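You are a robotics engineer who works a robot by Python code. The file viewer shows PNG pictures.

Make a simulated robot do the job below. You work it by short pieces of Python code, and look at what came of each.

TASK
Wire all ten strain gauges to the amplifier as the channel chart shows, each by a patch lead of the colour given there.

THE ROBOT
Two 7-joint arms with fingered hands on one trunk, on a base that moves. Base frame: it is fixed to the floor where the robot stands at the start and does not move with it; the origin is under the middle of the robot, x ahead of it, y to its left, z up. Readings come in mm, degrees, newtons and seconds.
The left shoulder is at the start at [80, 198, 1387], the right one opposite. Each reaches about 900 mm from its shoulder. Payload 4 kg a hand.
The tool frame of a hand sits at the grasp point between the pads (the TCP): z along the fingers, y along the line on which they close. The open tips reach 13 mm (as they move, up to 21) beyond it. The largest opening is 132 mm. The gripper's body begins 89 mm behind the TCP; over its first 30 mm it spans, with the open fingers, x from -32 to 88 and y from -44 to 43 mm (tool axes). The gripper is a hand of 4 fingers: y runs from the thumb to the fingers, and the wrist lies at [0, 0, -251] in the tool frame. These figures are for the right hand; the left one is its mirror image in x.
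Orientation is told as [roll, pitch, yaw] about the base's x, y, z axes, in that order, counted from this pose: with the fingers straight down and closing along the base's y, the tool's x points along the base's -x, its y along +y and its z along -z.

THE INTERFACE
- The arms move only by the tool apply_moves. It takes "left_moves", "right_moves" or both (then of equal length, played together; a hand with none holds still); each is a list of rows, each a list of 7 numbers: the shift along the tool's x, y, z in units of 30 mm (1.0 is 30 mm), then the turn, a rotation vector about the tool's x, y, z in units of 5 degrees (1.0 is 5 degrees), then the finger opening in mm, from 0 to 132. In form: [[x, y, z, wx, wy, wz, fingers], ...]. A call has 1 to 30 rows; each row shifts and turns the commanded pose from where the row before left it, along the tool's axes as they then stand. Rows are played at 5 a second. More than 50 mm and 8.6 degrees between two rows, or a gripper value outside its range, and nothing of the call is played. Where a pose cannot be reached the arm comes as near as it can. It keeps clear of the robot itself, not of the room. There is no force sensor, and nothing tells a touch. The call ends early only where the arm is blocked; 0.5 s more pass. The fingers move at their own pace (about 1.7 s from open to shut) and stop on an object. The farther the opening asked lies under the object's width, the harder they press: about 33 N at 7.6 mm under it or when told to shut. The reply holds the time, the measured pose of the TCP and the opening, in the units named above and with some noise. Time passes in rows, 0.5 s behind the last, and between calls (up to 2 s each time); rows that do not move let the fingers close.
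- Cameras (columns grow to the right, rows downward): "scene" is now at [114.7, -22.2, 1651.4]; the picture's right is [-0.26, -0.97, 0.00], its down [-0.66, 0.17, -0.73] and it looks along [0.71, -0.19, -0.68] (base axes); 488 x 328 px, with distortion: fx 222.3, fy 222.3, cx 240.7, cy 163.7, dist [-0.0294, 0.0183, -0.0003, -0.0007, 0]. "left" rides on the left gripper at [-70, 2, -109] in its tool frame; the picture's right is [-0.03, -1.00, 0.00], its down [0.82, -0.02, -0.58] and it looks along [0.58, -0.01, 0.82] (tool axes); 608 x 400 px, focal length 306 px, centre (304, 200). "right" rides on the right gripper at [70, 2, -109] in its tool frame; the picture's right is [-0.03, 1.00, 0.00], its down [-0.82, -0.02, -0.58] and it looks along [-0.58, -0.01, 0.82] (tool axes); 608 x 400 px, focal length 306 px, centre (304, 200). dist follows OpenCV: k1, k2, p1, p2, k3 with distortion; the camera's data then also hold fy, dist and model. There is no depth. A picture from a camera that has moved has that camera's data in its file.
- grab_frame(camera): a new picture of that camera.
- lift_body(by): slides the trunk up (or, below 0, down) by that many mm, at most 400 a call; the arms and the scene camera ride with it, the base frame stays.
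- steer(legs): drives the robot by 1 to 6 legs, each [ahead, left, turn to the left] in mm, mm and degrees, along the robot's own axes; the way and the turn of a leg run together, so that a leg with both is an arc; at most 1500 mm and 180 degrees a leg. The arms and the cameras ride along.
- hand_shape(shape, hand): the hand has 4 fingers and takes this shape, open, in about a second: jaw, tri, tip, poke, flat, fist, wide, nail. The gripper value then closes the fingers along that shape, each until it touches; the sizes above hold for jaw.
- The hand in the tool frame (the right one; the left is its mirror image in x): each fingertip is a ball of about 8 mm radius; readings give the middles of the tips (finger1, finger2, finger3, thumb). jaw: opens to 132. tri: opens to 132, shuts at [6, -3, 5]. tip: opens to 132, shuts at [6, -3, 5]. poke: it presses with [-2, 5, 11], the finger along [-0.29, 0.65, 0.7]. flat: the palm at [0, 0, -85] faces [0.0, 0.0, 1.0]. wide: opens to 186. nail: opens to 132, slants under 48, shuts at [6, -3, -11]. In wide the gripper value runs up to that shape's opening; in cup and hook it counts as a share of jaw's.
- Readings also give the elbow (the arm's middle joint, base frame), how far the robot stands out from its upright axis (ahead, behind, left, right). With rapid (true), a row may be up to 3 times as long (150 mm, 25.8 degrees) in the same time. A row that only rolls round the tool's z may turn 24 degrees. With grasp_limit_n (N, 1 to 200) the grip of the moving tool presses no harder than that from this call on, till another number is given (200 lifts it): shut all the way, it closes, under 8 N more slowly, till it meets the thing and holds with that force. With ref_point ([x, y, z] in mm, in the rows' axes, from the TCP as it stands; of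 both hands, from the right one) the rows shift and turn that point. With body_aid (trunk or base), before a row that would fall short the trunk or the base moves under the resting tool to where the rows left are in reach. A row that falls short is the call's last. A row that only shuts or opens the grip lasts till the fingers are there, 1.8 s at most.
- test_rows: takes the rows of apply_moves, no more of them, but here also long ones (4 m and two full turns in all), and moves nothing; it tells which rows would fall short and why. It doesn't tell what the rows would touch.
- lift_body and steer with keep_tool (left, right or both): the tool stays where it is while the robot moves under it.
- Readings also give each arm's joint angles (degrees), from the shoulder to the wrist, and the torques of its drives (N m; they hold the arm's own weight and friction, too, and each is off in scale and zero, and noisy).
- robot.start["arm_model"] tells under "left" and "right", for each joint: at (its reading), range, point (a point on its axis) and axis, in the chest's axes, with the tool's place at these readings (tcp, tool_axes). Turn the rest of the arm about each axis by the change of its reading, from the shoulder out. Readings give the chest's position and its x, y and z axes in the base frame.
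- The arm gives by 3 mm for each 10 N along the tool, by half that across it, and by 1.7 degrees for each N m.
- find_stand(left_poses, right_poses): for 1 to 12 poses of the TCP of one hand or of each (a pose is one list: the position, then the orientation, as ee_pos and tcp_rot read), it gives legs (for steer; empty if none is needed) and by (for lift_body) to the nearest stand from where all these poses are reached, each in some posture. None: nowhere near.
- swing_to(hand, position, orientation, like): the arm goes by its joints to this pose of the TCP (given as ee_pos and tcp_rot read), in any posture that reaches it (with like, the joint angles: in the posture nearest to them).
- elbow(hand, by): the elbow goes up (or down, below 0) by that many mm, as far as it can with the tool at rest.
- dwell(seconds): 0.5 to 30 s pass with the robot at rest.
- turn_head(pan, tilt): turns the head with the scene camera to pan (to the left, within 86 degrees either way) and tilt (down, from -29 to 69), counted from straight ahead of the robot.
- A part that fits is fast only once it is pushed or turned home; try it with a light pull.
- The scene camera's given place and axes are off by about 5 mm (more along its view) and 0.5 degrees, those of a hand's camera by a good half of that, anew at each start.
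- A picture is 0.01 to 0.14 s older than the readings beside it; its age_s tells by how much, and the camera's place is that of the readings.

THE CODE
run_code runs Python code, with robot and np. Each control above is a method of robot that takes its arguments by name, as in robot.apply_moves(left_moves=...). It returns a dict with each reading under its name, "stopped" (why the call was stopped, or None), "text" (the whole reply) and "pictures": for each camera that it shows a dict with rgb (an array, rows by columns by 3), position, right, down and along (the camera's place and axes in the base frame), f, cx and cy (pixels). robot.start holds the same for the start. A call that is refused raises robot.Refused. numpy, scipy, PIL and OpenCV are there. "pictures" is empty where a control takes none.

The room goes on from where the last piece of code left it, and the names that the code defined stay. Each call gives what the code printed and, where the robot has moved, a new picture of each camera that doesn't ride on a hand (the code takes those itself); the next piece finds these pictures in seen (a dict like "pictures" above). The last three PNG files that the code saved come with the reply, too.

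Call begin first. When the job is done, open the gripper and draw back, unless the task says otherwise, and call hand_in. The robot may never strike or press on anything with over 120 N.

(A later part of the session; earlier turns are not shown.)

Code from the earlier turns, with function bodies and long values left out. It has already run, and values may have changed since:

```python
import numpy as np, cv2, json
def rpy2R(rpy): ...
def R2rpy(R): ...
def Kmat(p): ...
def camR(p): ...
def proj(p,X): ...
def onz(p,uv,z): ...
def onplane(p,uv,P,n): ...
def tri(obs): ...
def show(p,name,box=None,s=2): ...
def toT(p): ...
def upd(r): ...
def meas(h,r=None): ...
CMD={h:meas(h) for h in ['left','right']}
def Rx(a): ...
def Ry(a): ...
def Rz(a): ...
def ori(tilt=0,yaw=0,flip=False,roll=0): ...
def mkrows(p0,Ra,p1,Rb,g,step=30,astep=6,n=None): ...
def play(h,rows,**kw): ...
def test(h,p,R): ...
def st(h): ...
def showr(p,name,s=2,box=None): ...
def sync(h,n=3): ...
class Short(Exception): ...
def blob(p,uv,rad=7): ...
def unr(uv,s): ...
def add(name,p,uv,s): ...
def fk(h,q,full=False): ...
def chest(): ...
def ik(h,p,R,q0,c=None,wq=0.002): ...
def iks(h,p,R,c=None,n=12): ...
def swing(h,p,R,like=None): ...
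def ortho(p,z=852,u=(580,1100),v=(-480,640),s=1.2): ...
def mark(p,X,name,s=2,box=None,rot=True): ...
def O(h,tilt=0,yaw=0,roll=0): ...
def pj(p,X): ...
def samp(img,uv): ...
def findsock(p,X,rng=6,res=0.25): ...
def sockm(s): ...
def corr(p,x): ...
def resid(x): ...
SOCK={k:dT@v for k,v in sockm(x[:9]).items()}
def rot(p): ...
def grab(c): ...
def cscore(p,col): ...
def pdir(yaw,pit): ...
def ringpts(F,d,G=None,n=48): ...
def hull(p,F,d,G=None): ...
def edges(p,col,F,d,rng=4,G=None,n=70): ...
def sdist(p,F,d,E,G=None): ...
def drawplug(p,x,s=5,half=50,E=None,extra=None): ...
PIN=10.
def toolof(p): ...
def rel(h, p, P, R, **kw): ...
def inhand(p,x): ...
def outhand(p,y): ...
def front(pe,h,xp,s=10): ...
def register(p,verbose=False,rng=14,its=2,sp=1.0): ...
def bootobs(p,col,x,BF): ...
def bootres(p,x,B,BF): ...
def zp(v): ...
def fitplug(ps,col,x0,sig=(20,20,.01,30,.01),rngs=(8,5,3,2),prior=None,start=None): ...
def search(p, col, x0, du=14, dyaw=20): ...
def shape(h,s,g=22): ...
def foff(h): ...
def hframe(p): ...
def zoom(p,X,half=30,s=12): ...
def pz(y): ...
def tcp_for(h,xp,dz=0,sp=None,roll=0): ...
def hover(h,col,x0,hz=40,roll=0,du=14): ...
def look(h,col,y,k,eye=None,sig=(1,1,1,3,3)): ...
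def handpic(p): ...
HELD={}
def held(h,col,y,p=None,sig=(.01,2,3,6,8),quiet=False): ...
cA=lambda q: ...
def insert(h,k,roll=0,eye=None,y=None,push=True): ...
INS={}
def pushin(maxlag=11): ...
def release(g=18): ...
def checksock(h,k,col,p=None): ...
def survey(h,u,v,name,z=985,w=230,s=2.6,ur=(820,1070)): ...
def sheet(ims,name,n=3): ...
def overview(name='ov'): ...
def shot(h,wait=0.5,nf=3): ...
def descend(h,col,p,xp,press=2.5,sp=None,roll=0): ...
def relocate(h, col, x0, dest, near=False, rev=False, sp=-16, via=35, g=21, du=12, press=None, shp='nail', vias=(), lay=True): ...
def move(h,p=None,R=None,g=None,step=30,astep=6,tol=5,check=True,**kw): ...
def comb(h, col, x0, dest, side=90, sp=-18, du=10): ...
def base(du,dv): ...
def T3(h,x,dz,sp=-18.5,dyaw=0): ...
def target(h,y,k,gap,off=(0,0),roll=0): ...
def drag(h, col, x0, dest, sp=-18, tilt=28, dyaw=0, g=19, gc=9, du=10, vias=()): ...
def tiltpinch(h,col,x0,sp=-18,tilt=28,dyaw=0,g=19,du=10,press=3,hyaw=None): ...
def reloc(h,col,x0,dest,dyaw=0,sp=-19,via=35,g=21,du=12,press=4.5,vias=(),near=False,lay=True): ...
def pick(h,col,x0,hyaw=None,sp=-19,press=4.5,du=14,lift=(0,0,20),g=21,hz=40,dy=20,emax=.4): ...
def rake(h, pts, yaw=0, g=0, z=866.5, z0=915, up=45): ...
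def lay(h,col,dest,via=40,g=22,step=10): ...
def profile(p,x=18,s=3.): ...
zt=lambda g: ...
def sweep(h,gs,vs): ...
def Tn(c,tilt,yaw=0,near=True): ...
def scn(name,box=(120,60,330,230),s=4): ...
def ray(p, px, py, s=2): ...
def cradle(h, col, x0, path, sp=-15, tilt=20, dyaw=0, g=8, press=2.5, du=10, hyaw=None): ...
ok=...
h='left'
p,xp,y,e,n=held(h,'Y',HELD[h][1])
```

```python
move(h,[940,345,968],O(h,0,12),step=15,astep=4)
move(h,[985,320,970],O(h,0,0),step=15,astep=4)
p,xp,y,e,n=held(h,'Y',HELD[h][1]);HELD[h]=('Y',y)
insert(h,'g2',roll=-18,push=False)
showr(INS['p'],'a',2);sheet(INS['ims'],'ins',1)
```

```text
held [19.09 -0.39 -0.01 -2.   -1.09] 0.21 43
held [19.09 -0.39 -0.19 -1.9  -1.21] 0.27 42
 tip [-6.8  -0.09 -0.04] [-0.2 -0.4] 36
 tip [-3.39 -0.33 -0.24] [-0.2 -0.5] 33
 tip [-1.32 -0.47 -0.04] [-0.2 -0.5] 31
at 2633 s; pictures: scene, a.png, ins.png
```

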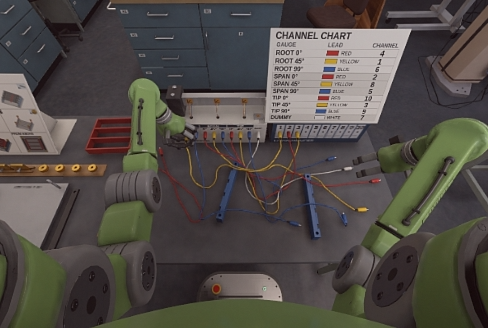

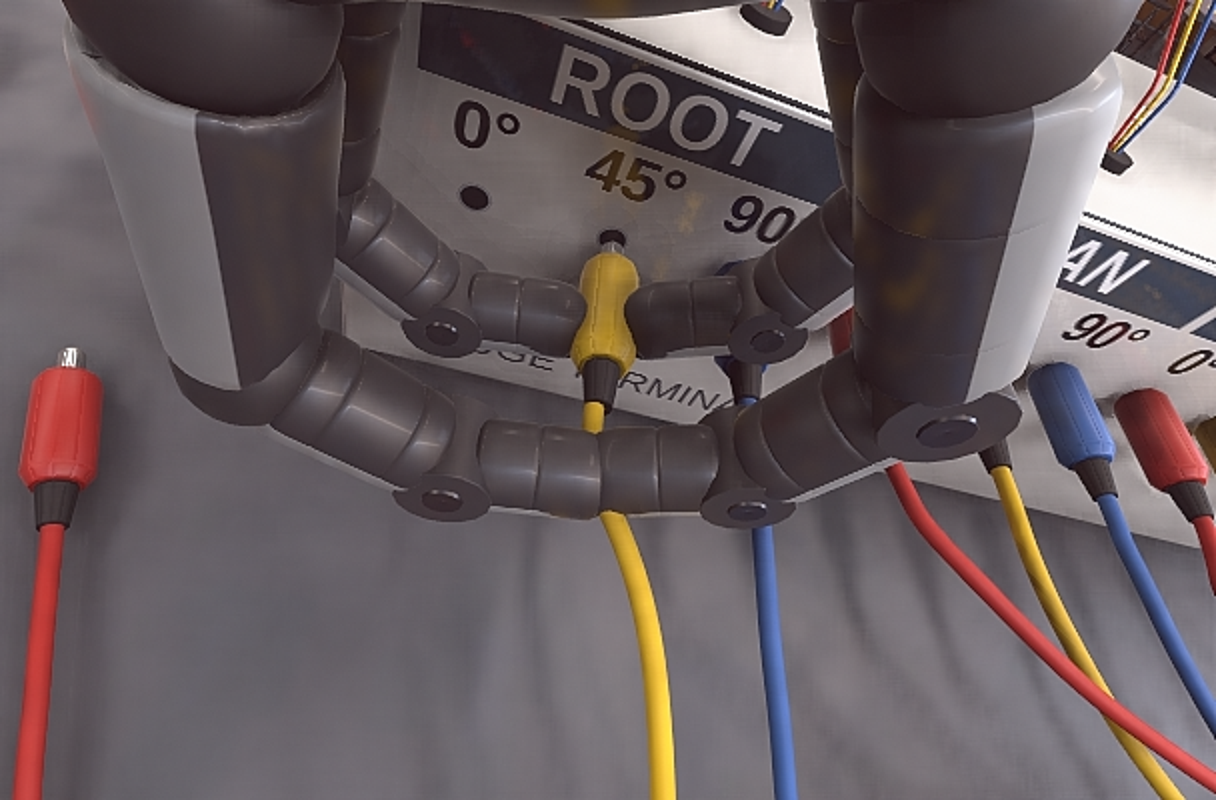

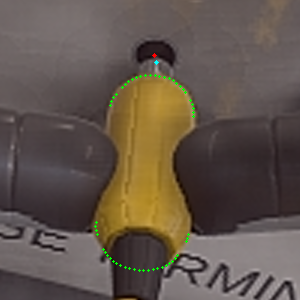

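```python
move(h,CMD[h][0]-np.r_[0,INS['t'][1:]]*.7)
ok=pushin();print(ok)
if ok:
    p,xp=release();showr(p,'a',2)
```

```text
dep 0.9 lag -0.2 tip [0.9 0.4 0.5] ang [ 0.1 -0.2] inh [19.1 -0.4 -0.3 -1.8 -1. ] 0.24 42 30
  dep 2.3 lag 0.4 tip [ 2.3 -0.3 -0.3] ang [-0.2 -0.7] inh [19.1 -0.4 -0.6 -1.9 -1.5] 0.18 42 31
  dep 3.8 lag 0.5 tip [ 4.2 -0.3 -0.5] ang [-0.1 -0.4] inh [19.1 -0.5 -0.7 -1.9 -1.2] 0.21 41 30
  dep 4.6 lag 1.7 tip [ 5.  -0.3 -0.4] ang [-0.1  0.2] inh [19.1 -0.6 -0.7 -2.1 -0.6] 0.26 42 30
  dep 5.6 lag 2.7 tip [ 6.  -0.3 -0.4] ang [-0.1  0. ] inh [19.1 -0.6 -0.8 -2.  -0.7] 0.22 41 30
  dep 6.4 lag 3.8 tip [ 6.9 -0.4 -0.6] ang [-0.5  0.6] inh [19.1 -0.8 -0.7 -2.5 -0.5] 0.23 41 31
STOPPED: stopped in row 1 (left hand): the arm was blocked; the commanded pose is now the measured one
t: 2647.4
left_ee_pos: [1073.7, 9.2, 910.0]
left_tcp_rot: [18.0, 0.2, 166.1]
left_gripper_width: 0.3
left_shape: nail
left_fingertips: [[-17.8, 3.5, -11.9], [18.2, 12.0, -11.6], [18.6, -11.2, -11.6], [-18.8, -4.9, -13.0]]
left_joint angles: [8.7, 20.1, 45.9, 31.2, 60.3, -122.0, -51.9]
left_joint torques: [-0.98, 17.75, 14.95, 5.83, 0.6, 0.99, -0.1]
left_elbow: [782.8, 126.2, 1149.0]
right_ee_pos: [734.8, -503.0, 1030.3]
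right_tcp_rot: [-0.2, -20.1, -6.0]
right_gripper_width: 59.5
right_shape: jaw
right_fingertips: [[18.4, 38.8, 5.4], [-17.5, 38.0, 5.0], [-18.0, -38.4, 5.0], [18.3, -38.6, 5.0]]
Traceback (most recent call last):
  File "code205", line 2, in <module>
    ok=pushin();print(ok)
  File "code58", line 33, in pushin
    move(h,CMD[h][0]+np.r_[2 if t[0]<8 else 1.5,dyz],tol=14)
    ~~~~^^^^^^^^^^^^^^^^^^^^^^^^^^^^^^^^^^^^^^^^^^^^^^^^^^^^
  File "code84", line 11, in move
    if not play(h,rows,**kw): raise Short('stopped')
                              ^^^^^^^^^^^^^^^^^^^^^^
Short: stopped
at 2647 s; pictures: scene, ins.png
```

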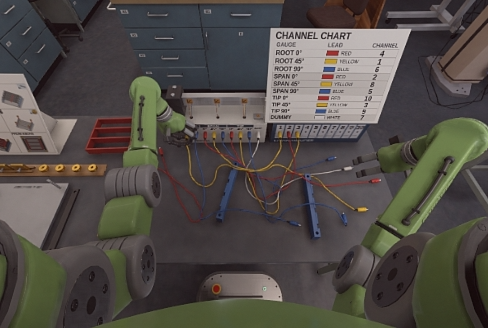

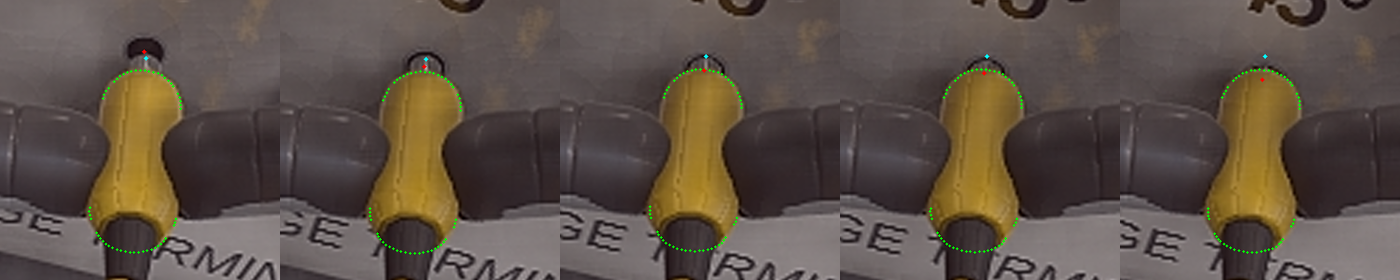

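```python
print([ (j['range']) for j in robot.start['arm_model']['left']['joints']] if 'joints' in robot.start['arm_model']['left'] else robot.start['arm_model']['left'])
print(CMD[h][0],meas(h)[0])
p,xp,y,e,n=held(h,'Y',HELD[h][1]);t=xp[:3]+PIN*pdir(*xp[3:])-SOCK['g2'];print(t,xp[3:]);showr(p,'a',2)
```

```text
{'at': [-16.63, -47.6, 86.53, 74.27, 118.88, 149.16, -134.49], 'range': [[-107.0, 107.0], [-66.0, 124.0], [-26.0, 95.0], [2.0, 147.0], [-164.0, 164.0], [-164.0, 164.0], [-172.0, 172.0]], 'point': [[78.4, 197.8, 100.2], [78.5, 197.8, 0.2], [-40.2, 233.2, -113.2], [87.8, 195.0, -221.0], [187.4, 165.3, -215.6], [370.1, 110.7, -133.6], [370.2, 110.7, -203.6]], 'axis': [[-0.0011, 0.0002, 1.0], [-0.2861, -0.9582, -0.0002], [-0.2861, -0.9582, -0.0002], [-0.2861, -0.9582, -0.0002], [-0.8803, 0.2629, -0.3949], [-0.6076, 0.6179, 0.4991], [-0.0014, 0.0004, 1.0]], 'slides': [False, False, False, False, False, False, False], 'tcp': [370.4, 110.6, -385.0], 'tool_axes': [[-1.0, -0.0001, -0.0014], [-0.0001, 1.0, -0.0004], [0.0014, -0.0004, -1.0]]}
[1029.14  306.23  910.  ] [1029.14  306.23  910.  ]
held [19.09 -0.6  -0.62 -2.14 -0.05] 0.21 41
[ 8.58 -0.4  -0.55] [0.08 0.85]
at 2648 s; pictures: scene, a.png
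```

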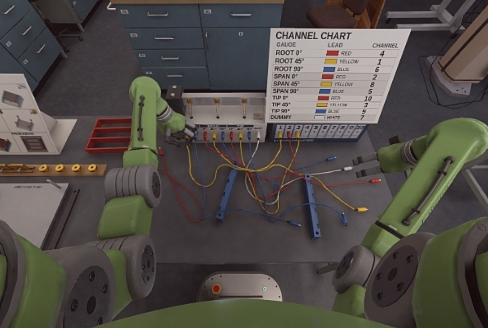

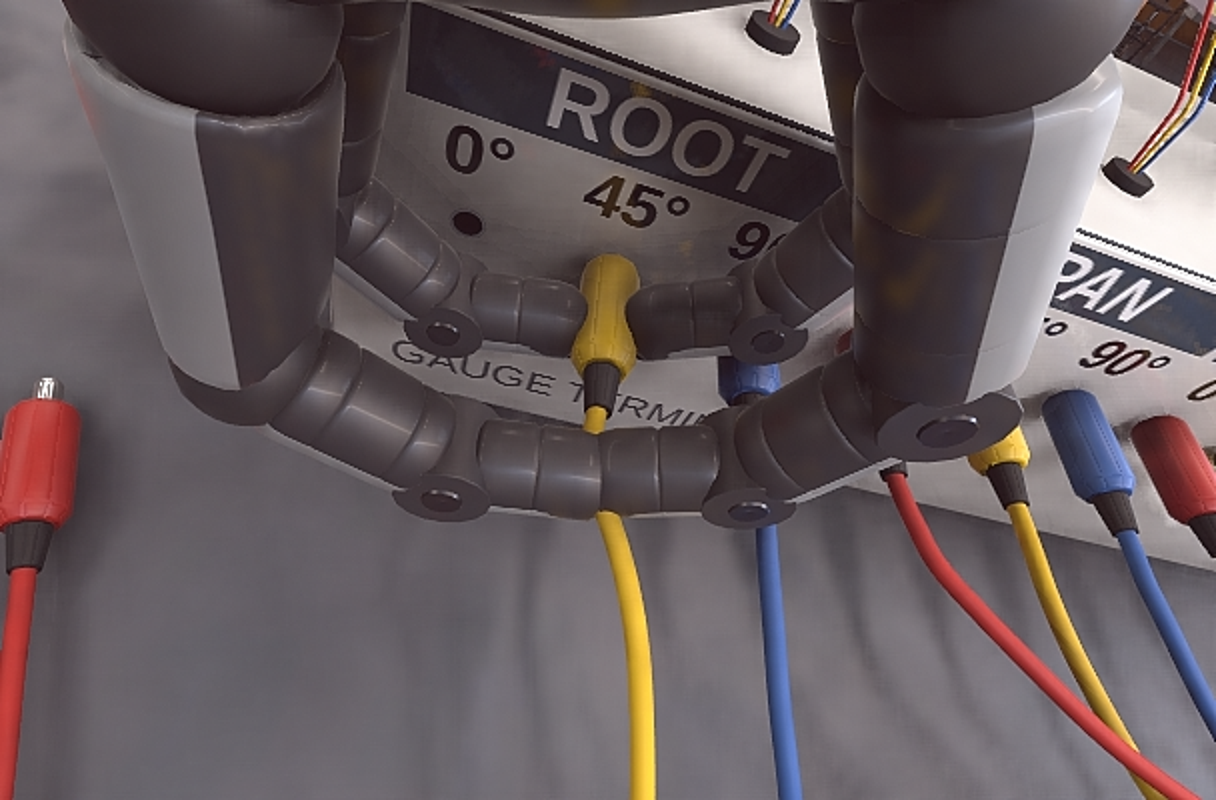

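```python
INS.update(p=p,t=t,c0=CMD[h][0][0]-t[0]);HELD[h]=('Y',y)
ok=pushin(maxlag=8);print(ok)
```

```text
dep 8.1 lag 1.4 tip [ 8.6 -0.3 -0.6] ang [-0.1  0.6] inh [19.1 -0.7 -0.7 -2.2 -0.3] 0.23 41 30
  dep 9.0 lag 2.0 tip [ 9.6 -0.4 -0.6] ang [-0.2  0.9] inh [19.1 -0.8 -0.7 -2.3 -0.1] 0.27 42 31
  dep 10.5 lag 2.0 tip [11.1 -0.4 -0.6] ang [0.1 0.3] inh [19.1 -0.6 -0.9 -2.  -0.5] 0.27 41 28
  dep 10.6 lag 3.3 tip [11.3 -0.4 -0.7] ang [0.4 1. ] inh [19.1 -0.5 -0.8 -1.8  0.2] 0.26 42 26
True
at 2652 s; pictures: scene, ins.png
```

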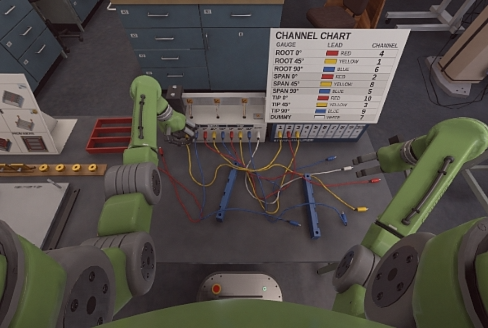

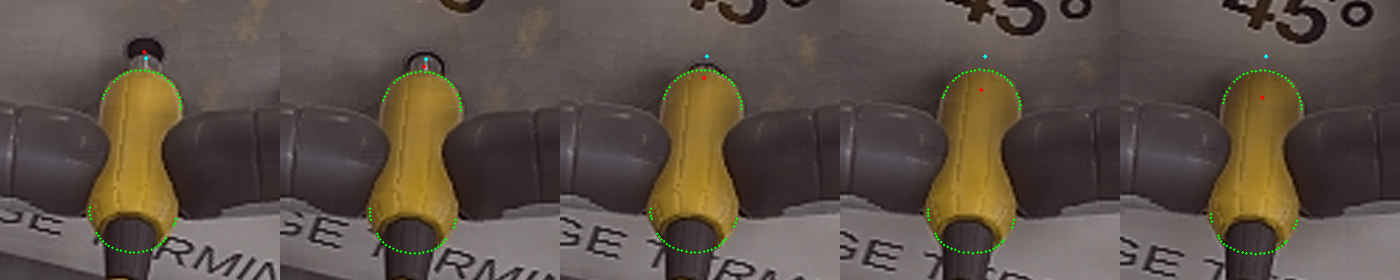

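```python
p,xp=release();showr(p,'a',2)
move(h,CMD[h][0]+[-20,10,35],step=12)
p=survey(h,940,390,'s',z=985,w=200,s=2.8,ur=(760,1070))
```

```text
after pull dep 10.5
g2 Y face-socket [-0.11 -0.24  0.  ] [ 0.  -0.4] 0.14 59 22
at 2661 s; pictures: scene, a.png, s.png
```

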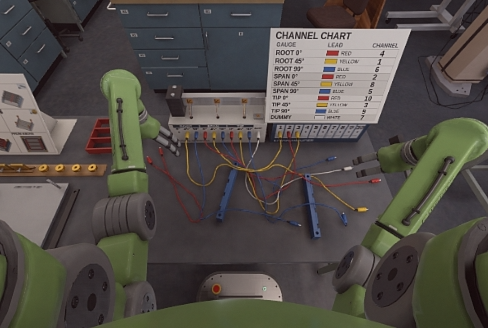

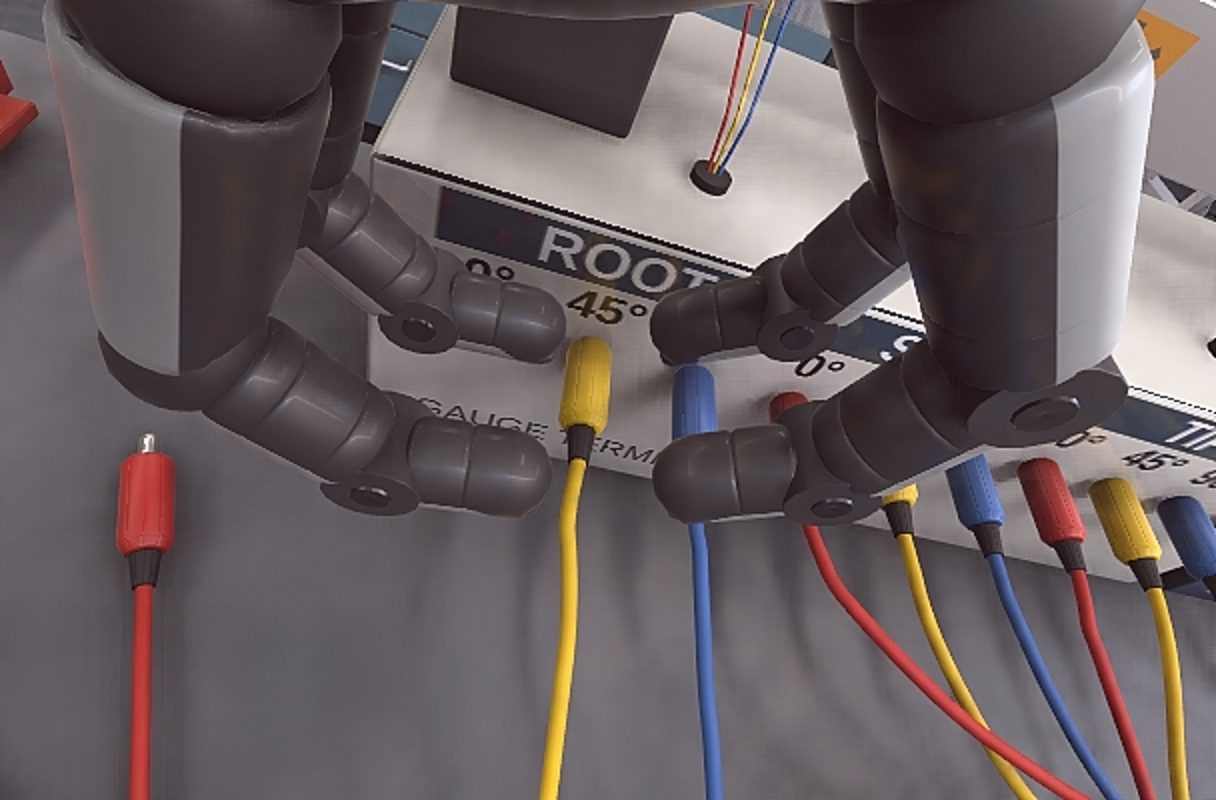

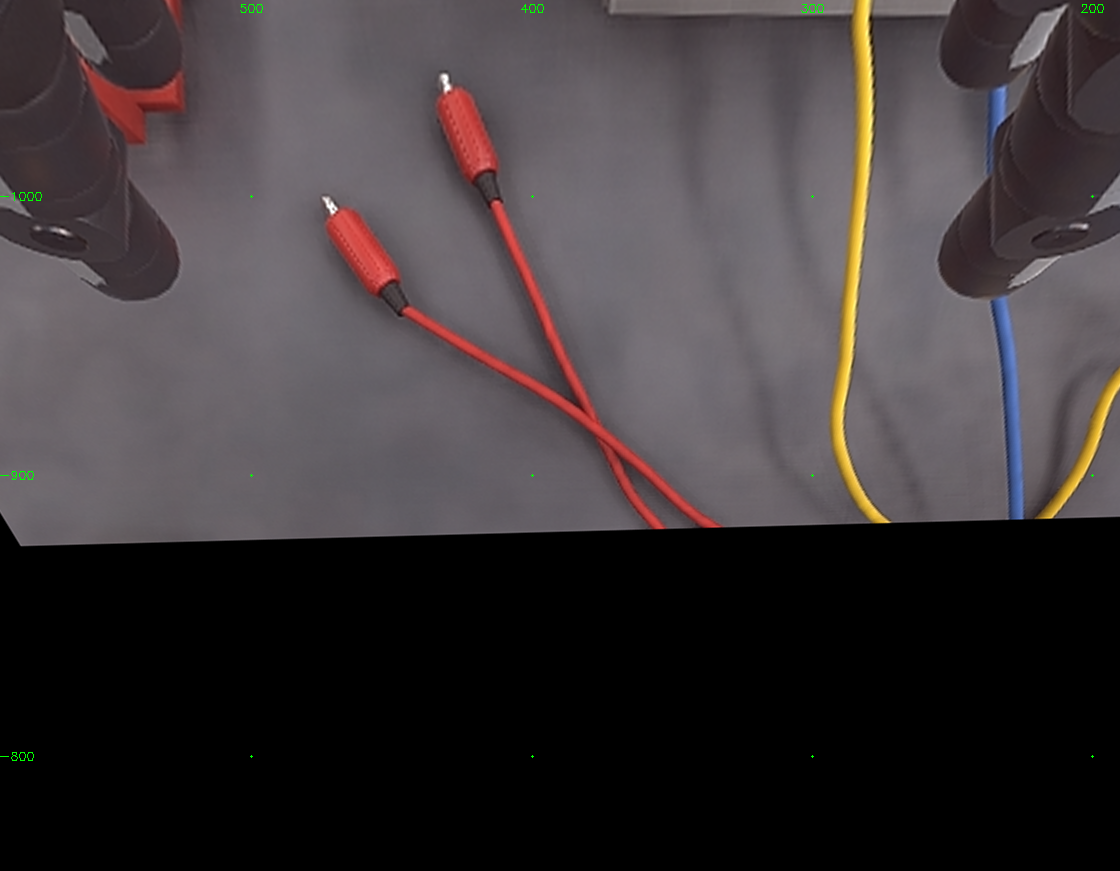

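```python
xRL=cradle(h,'R',[993,469,35],[(982,480,42),(970,490,50)],sp=-16,press=4)
print(xRL)
p=survey(h,935,420,'s',z=975,w=170,s=3,ur=(870,1070))
```

```text
hover [990.17 468.49 859.1   35.25   0.  ] 0.08 61 2
laid [969.37 491.05 859.13  54.1   -0.  ] 0.09 60
[969.37 491.05  54.1 ]
at 2681 s; pictures: scene, reloc.png, s.png
```

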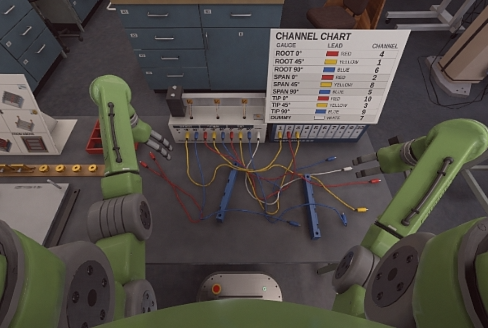

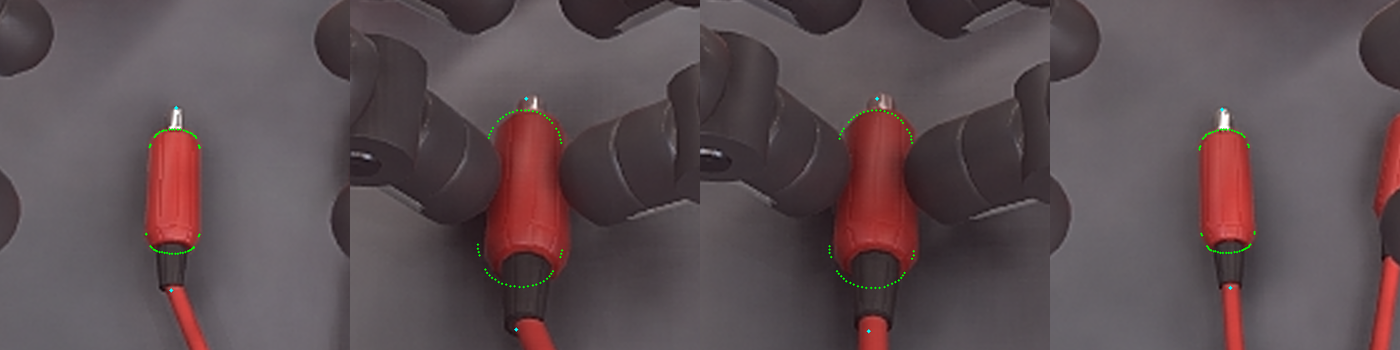

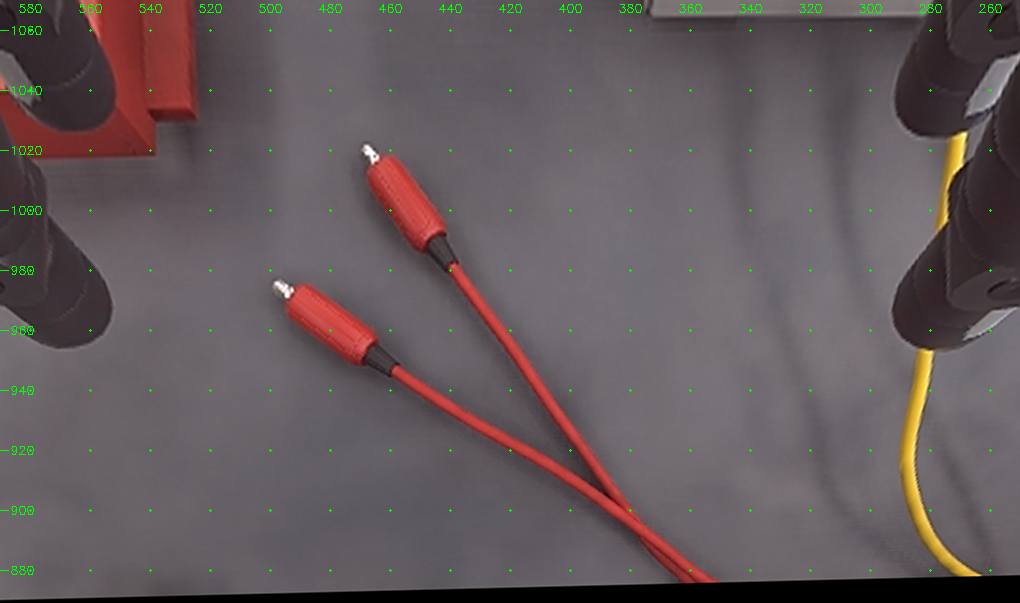

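```python
for x in ([1013,463,35],[969,491,54]):
    xx=np.array([x[0],x[1],zp(x[1]),x[2],0.]);print(fitplug([p],'R',search(p,'R',xx,10),rngs=(5,3,2))[:3],p['nreg'])
```

```text
(array([1012.56,  462.63,  859.09,   36.27,    0.  ]), 0.05312688946229596, 61) 10
(array([969.55, 490.42, 859.14,  54.06,   0.  ]), 0.167317129645542, 61) 10
at 2681 s; pictures: none, as the robot has not moved
```

```python
c=np.array([984,470.5,zp(470)+2.8])
shape(h,'jaw',0)
P,R=Tn(c,22,45)
move(h,P+[0,0,45],R,step=15)
p=register(shot(h));showr(p,'a',1)
move(h,P,R,step=5,tol=7);p=shot(h);ims=[p['rgb'][::-1,::-1]]
for g in range(8,66,7): move(h,g=g,tol=8)
p=shot(h);ims.append(p['rgb'][::-1,::-1])
move(h,g=50,tol=8);move(h,CMD[h][0]+[0,0,45],step=8);sheet(ims,'rake',2)
p=survey(h,935,420,'s',z=975,w=170,s=3,ur=(870,1070))
```

```text
at 2705 s; pictures: scene, a.png, rake.png, s.png
```

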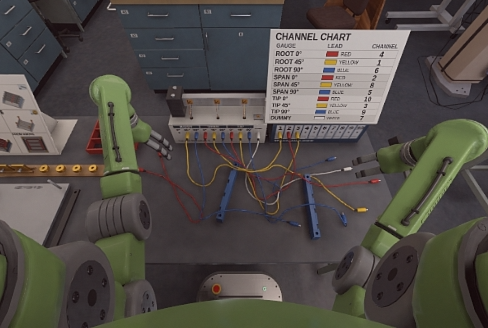

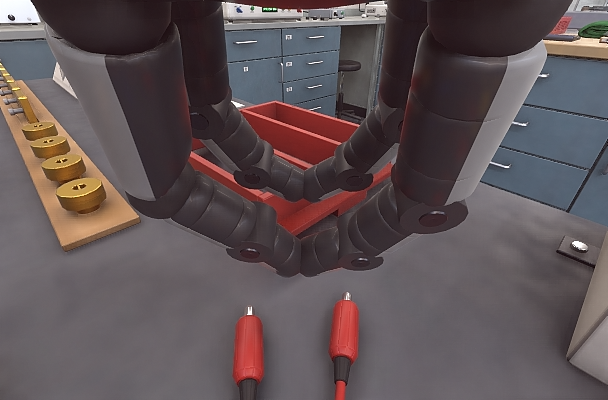

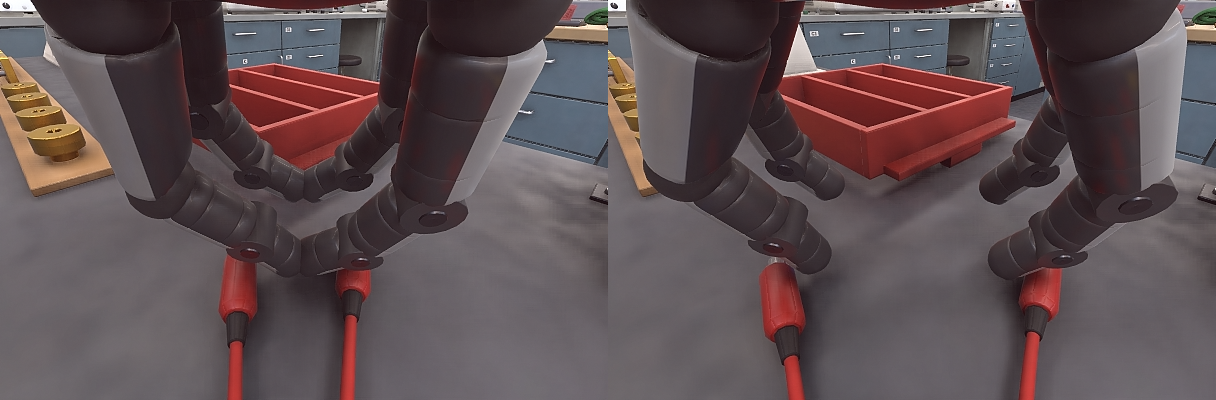

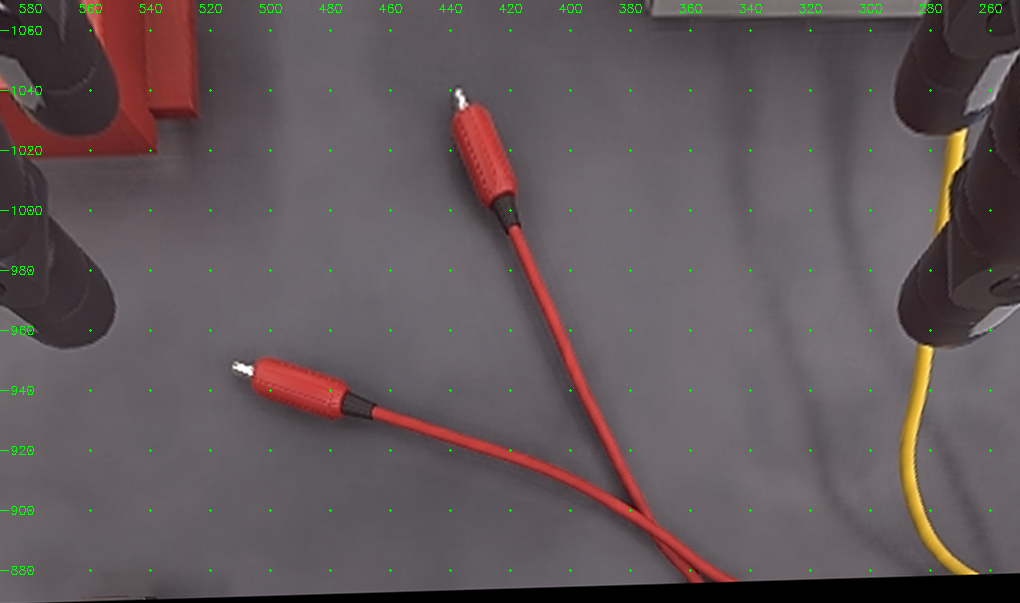

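```python
y=pick(h,'R',[1031,435,23],hyaw=18,hz=45)
```

```text
hover [1029.21  435.44  859.05   22.4     0.  ] 0.1 60 0
down 0.11 59 0 [19.55  1.8  -0.03  4.65 -0.15]
held [19.61 -0.17  1.65 -1.13  1.47] 0.13 44
free fit [18.75 -0.19  2.22 -1.08 -0.38]
held [19.58 -0.17  1.7  -1.14  1.6 ] 0.13 44
seat 1.2
at 2720 s; pictures: scene, pick.png
```

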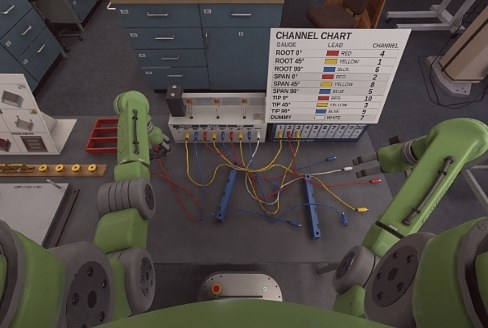

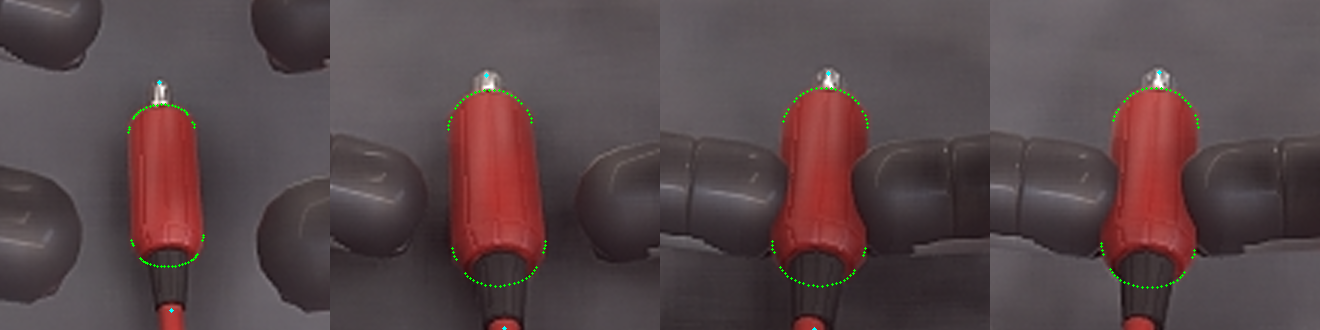

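```python
P,R=target(h,HELD[h][1],'g1',20,roll=-18);up=R@O(h).T@[0,0,1.]
move(h,[995,405,925],O(h,0,12,-8),step=10,astep=4)
move(h,P+27*up+[-3,0,0],R,step=10,astep=4)
p,xp,y,e,n=held(h,'R',HELD[h][1]);HELD[h]=('R',y)
insert(h,'g1',roll=-18,push=False)
showr(INS['p'],'a',2);overview('ov')
```

```text
held [19.58 -0.17  1.5  -1.13  1.55] 0.15 43
held [19.58 -0.2   1.44 -1.13  2.22] 0.11 44
 tip [-7.11 -0.15  0.23] [-0.1 -0.4] 28
 tip [-2.88 -0.36  0.27] [-0.1 -0.4] 25
 tip [-1.8  -0.77  0.53] [-0.1 -0.4] 25
 tip [-1.62  0.09  0.55] [-0.  -0.2] 25
at 2743 s; pictures: scene, a.png, ov.png
```

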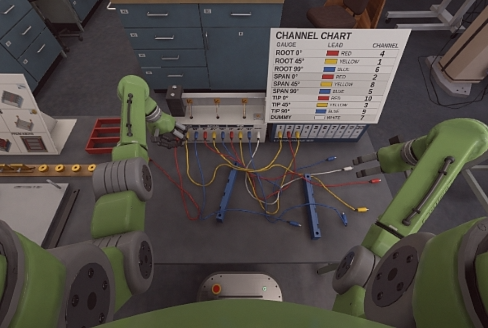

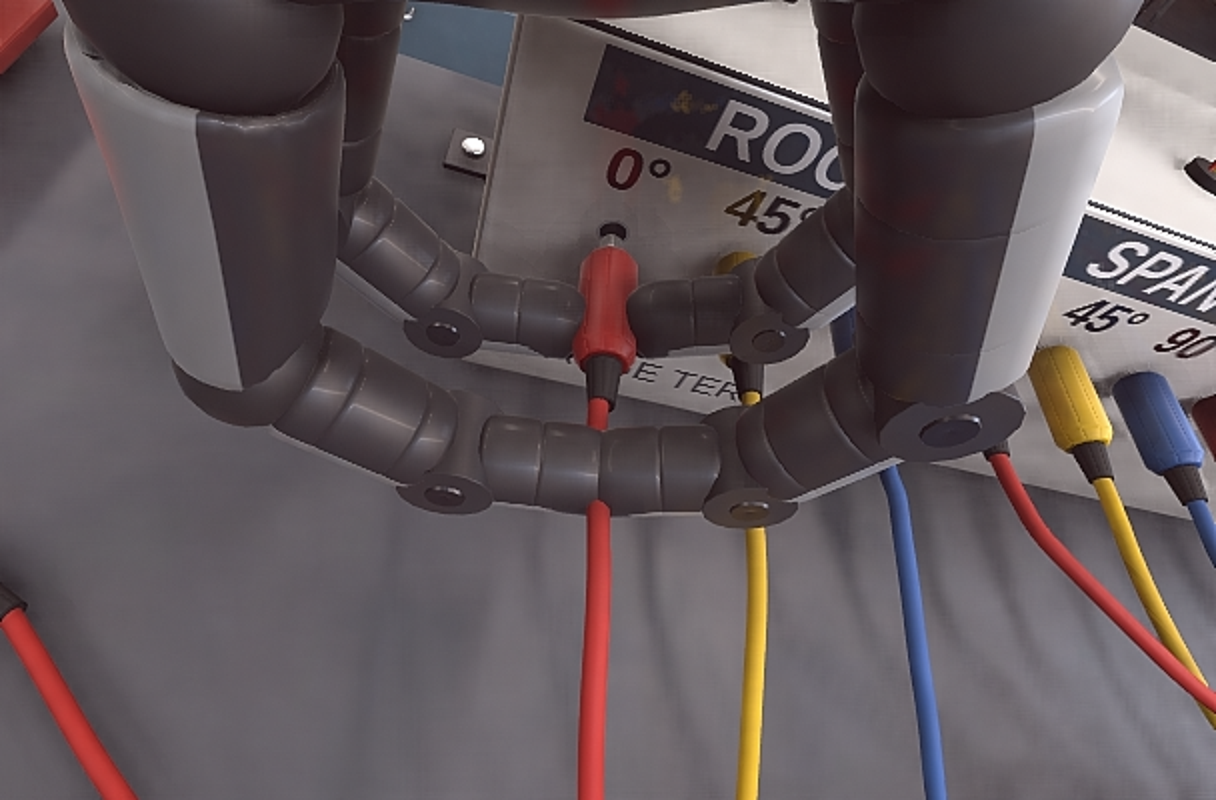

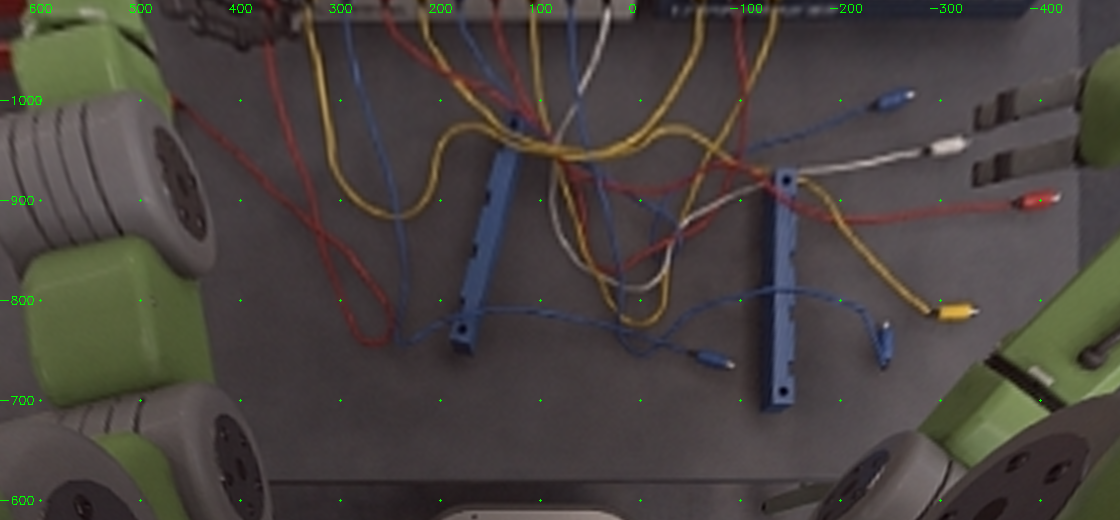

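```python
move(h,CMD[h][0]-np.r_[0,INS['t'][1:]]*.7)
ok=pushin();print(ok)
if ok:
    p,xp=release();showr(p,'a',2)
    move(h,CMD[h][0]+[-20,15,35],step=12)
    p=survey(h,925,410,'s',z=985,w=180,s=3,ur=(860,1070))
```

```text
dep 0.6 lag -0.3 tip [ 0.6 -0.3 -0.5] ang [-0.  -0.3] inh [19.6 -0.2  1.2 -1.1  1.8] 0.15 44 22
  dep 2.2 lag 0.2 tip [ 2.2 -0.4 -0. ] ang [-0.6 -0.5] inh [19.6 -0.5  1.1 -1.6  1.3] 0.16 43 22
  dep 3.5 lag 0.9 tip [ 3.4 -0.3  0. ] ang [-0.6  0.3] inh [19.6 -0.6  1.1 -1.8  2.3] 0.14 44 21
  dep 4.9 lag 1.5 tip [ 4.9 -0.3  0. ] ang [-0.5  0.5] inh [19.6 -0.5  1.1 -1.8  2.4] 0.14 44 18
  dep 5.9 lag 2.4 tip [ 6.  -0.4 -0.1] ang [-0.5  0.7] inh [19.6 -0.6  1.1 -1.9  2.6] 0.17 43 18
  dep 6.7 lag 3.6 tip [ 6.8 -0.4 -0. ] ang [-0.4  1.7] inh [19.6 -0.7  1.2 -2.   3.5] 0.16 44 17
  dep 9.7 lag 2.5 tip [ 9.9 -0.4 -0.2] ang [-0.4  0. ] inh [19.6 -0.5  0.8 -1.6  2. ] 0.14 43 12
  dep 10.6 lag 3.0 tip [10.8 -0.5 -0.3] ang [-0.5  0.4] inh [19.6 -0.6  0.9 -1.8  2.3] 0.18 43 12
  dep 10.3 lag 4.4 tip [11.  -0.6 -0.7] ang [-0.8 -0.4] inh [19.6 -0.6  0.9 -1.8  1.5] 0.22 44 13
True
  after pull dep 10.3
g1 R face-socket [-0.05 -0.32  0.  ] [-0.6 -1.6] 0.08 60 15
at 2765 s; pictures: scene, ins.png, a.png, s.png
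```

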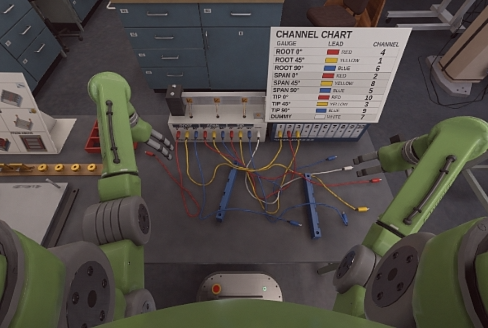

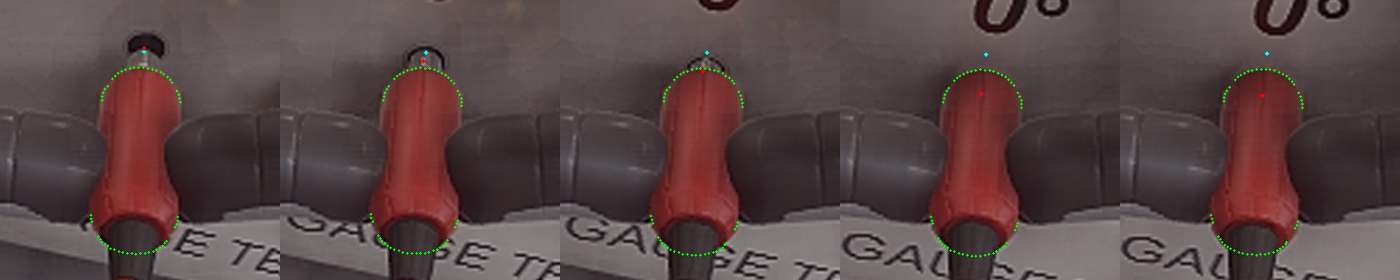

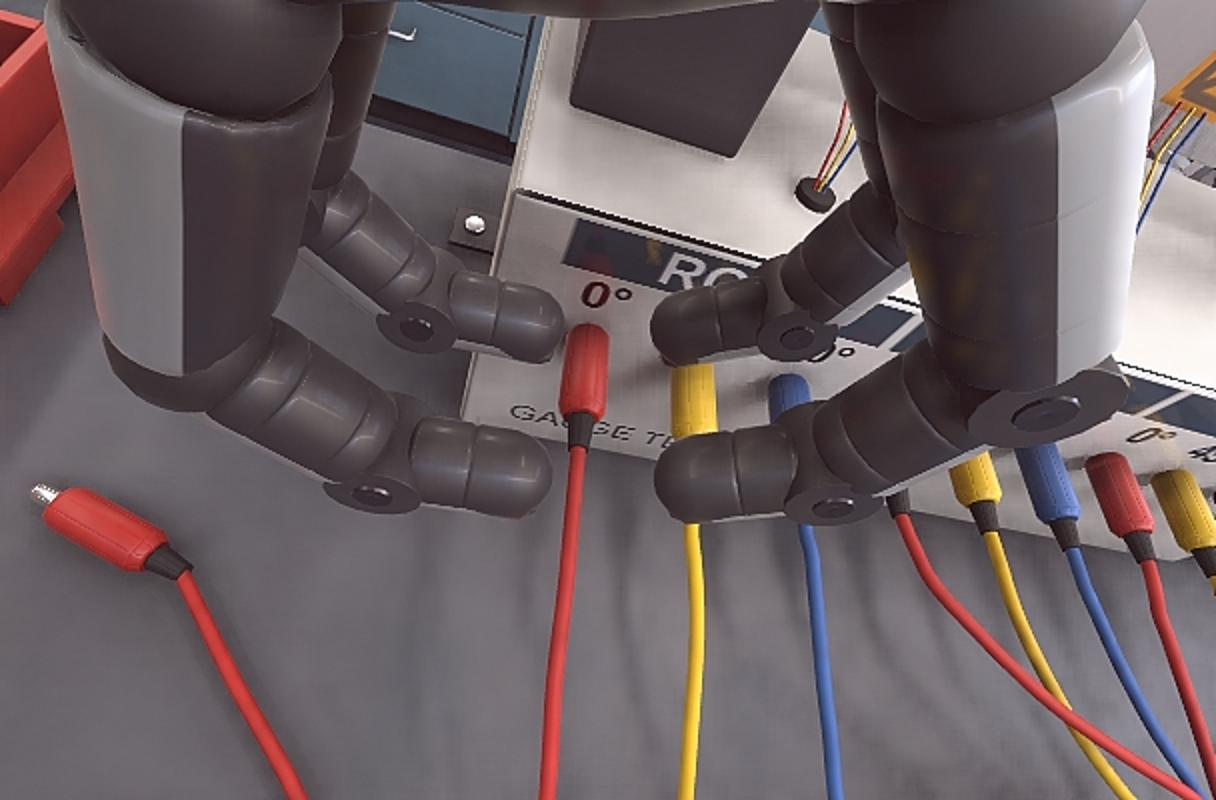

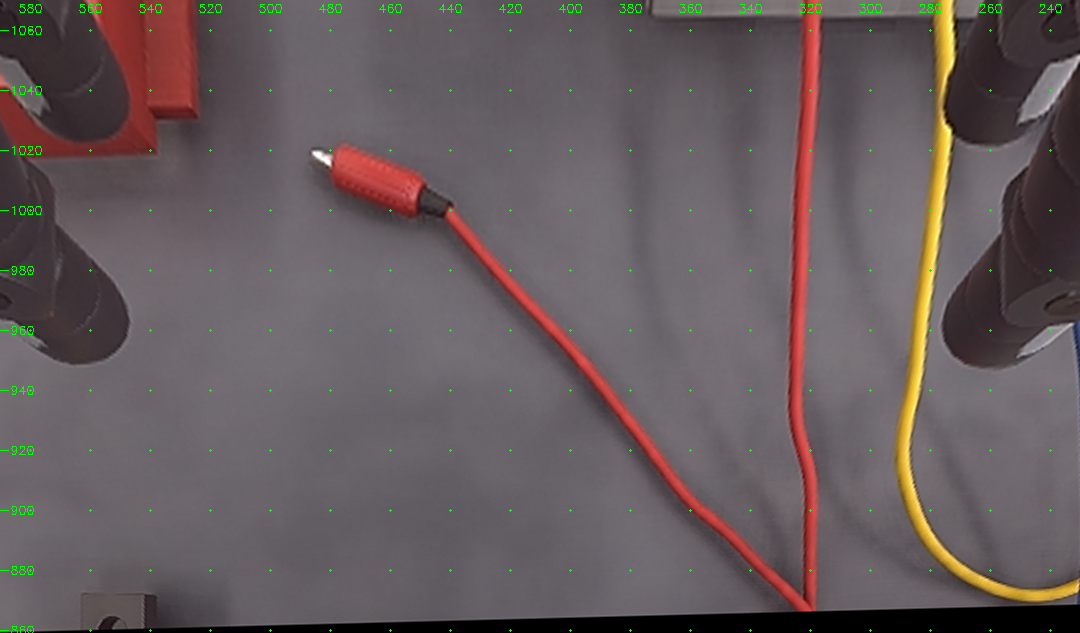

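```python
y=pick(h,'R',[1016,478,70],hyaw=62,hz=45)
r=robot.dwell(seconds=.5);print({k:r[k] for k in r if k not in('pictures','text')})
```

```text
hover [1014.14  477.88  859.11   68.46   -0.  ] 0.07 60 0
down 0.12 59 0 [19.07  1.69  0.95  6.38  0.15]
held [19.19 -0.25  1.74  0.09  0.26] 0.17 41
free fit [19.98 -0.26  1.12  0.01  1.  ]
held [20.14 -0.26  1.    0.01  1.16] 0.14 42
seat 0.6
{'stopped': None, 't': 2781.7, 'left_ee_pos': [1082.7, 151.4, 875.4], 'left_tcp_rot': [-0.3, -0.3, -134.3], 'left_gripper_width': 2.2, 'left_shape': 'nail', 'left_fingertips': [[-18.7, 5.1, -11.9], [17.9, 10.7, -13.1], [19.0, -11.2, -12.3], [-17.7, -7.2, -11.8]], 'left_joint angles': [15.9, 14.9, 57.0, 18.9, 36.2, -111.2, -7.7], 'left_joint torques': [-0.65, 15.74, 14.33, 5.51, 0.18, 0.14, -0.14], 'left_elbow': [774.6, 153.2, 1160.7], 'right_ee_pos': [733.6, -502.0, 1030.5], 'right_tcp_rot': [-0.1, -20.1, -6.0], 'right_gripper_width': 59.5, 'right_shape': 'jaw', 'right_fingertips': [[18.4, 38.8, 5.4], [-17.5, 38.0, 5.0], [-18.0, -38.4, 5.0], [18.3, -38.6, 5.0]], 'right_joint angles': [37.6, -41.0, 96.2, 64.5, 64.3, -133.1, -82.9], 'right_joint torques': [-0.88, 5.29, 10.9, 4.68, 0.05, 0.36, 0.08], 'right_elbow': [476.2, -265.1, 1148.8], 'trunk travel left (down, up)': [-753.0, 87.0], 'robot x, y, heading': [433.6, -11.7, -16.4], 'stands out': [651.0, 275.0, 397.0, 462.0], 'chest position': [432.8, -13.7, 1340.4], 'chest axes': [[0.9601, -0.2795, -0.0021], [0.2795, 0.9601, -0.0001], [0.002, -0.0005, 1.0]], 'head pan, tilt': [0.0, 58.0]}
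at 2782 s; pictures: scene, pick.png
```

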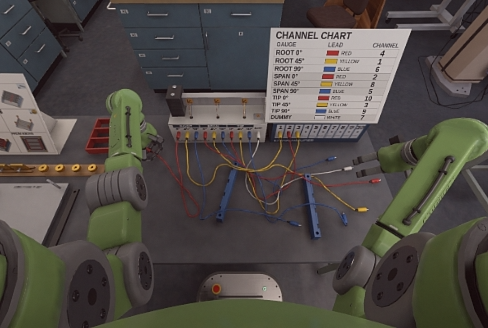

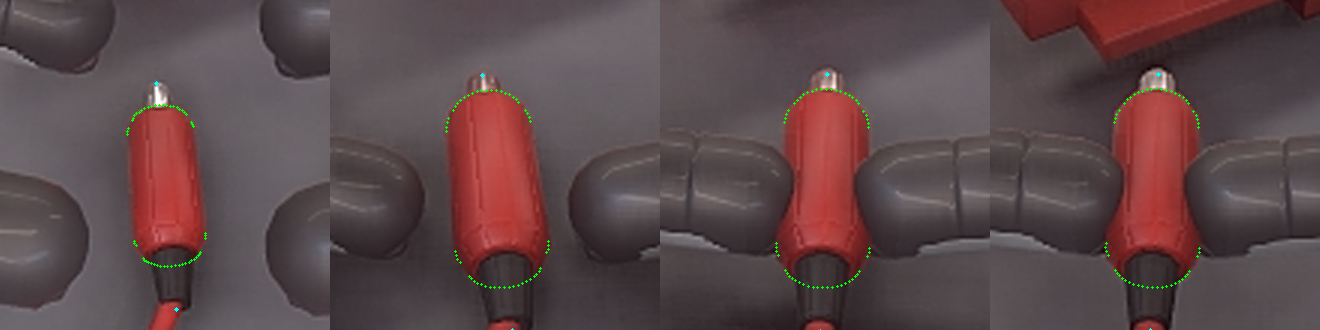

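```python
move(h,[975,440,950],O(h,0,50),step=12,astep=4)
move(h,[965,350,990],O(h,0,20),step=12,astep=4)
move(h,[965,230,995],O(h,0,-5),step=12,astep=4)
p,xp,y,e,n=held(h,'R',HELD[h][1]);HELD[h]=('R',y);showr(p,'a',1.5);overview('ov')
```

```text
held [20.14 -0.17  0.96 -0.16  0.26] 0.16 39
at 2789 s; pictures: scene, a.png, ov.png
```

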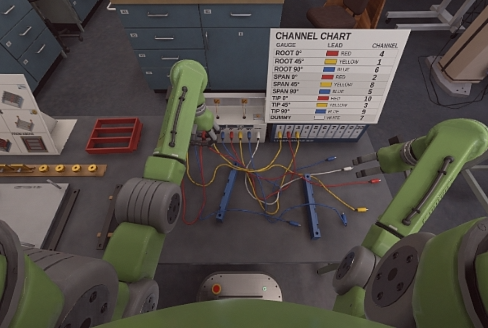

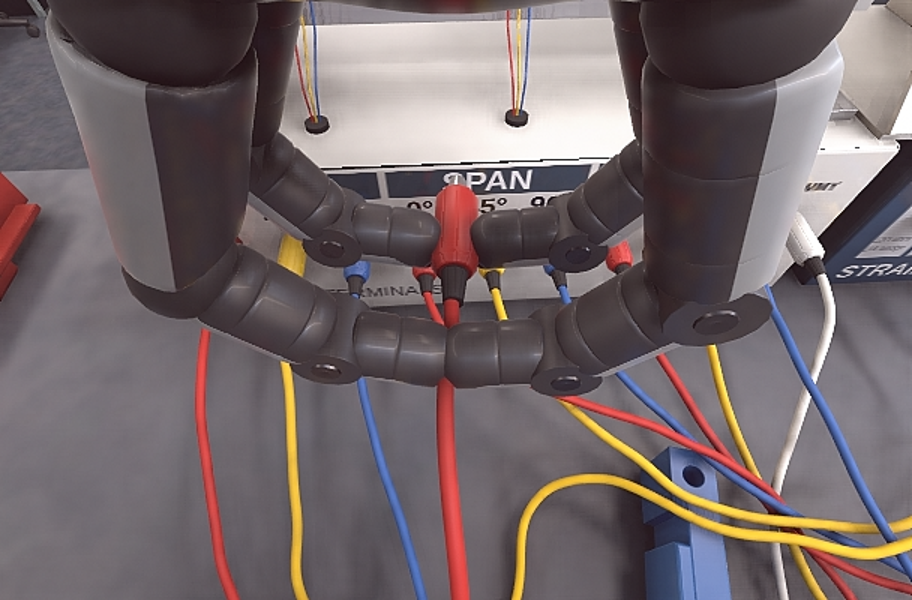

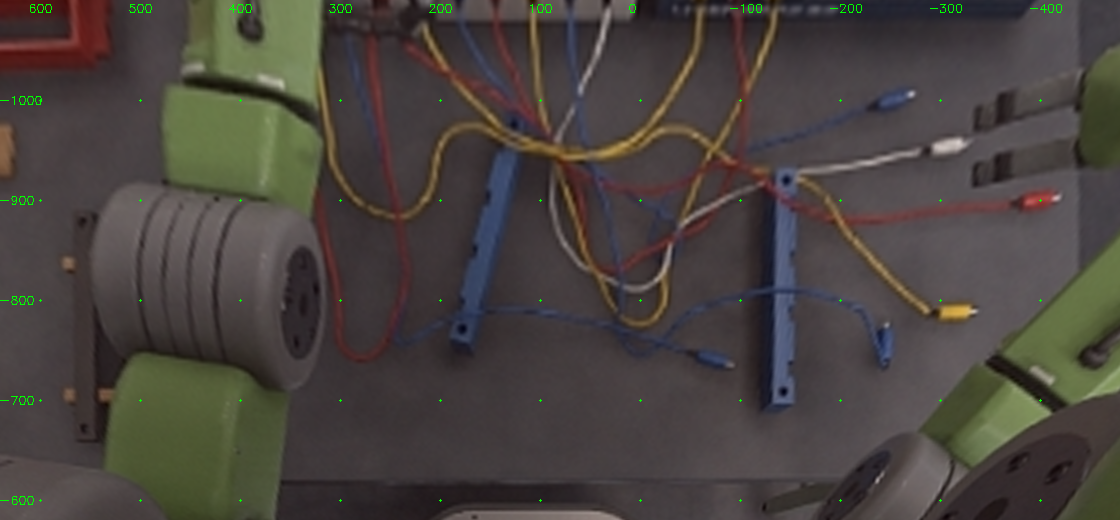

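```python
move(h,[960,200,990],O(h,0,-15),step=12,astep=4)
base(0,-130)
print(CMD['left'][0],CMD['right'][0])
p,xp,y,e,n=held(h,'R',HELD[h][1]);HELD[h]=('R',y);showr(p,'a',1.5);overview('ov')
```

```text
chest [ 417.55  -23.15 1342.  ]
[960.2   72.08 990.2 ] [ 845.02 -408.53 1029.5 ]
held [20.14 -0.15  0.91 -0.12  0.22] 0.17 41
at 2797 s; pictures: scene, a.png, ov.png
```

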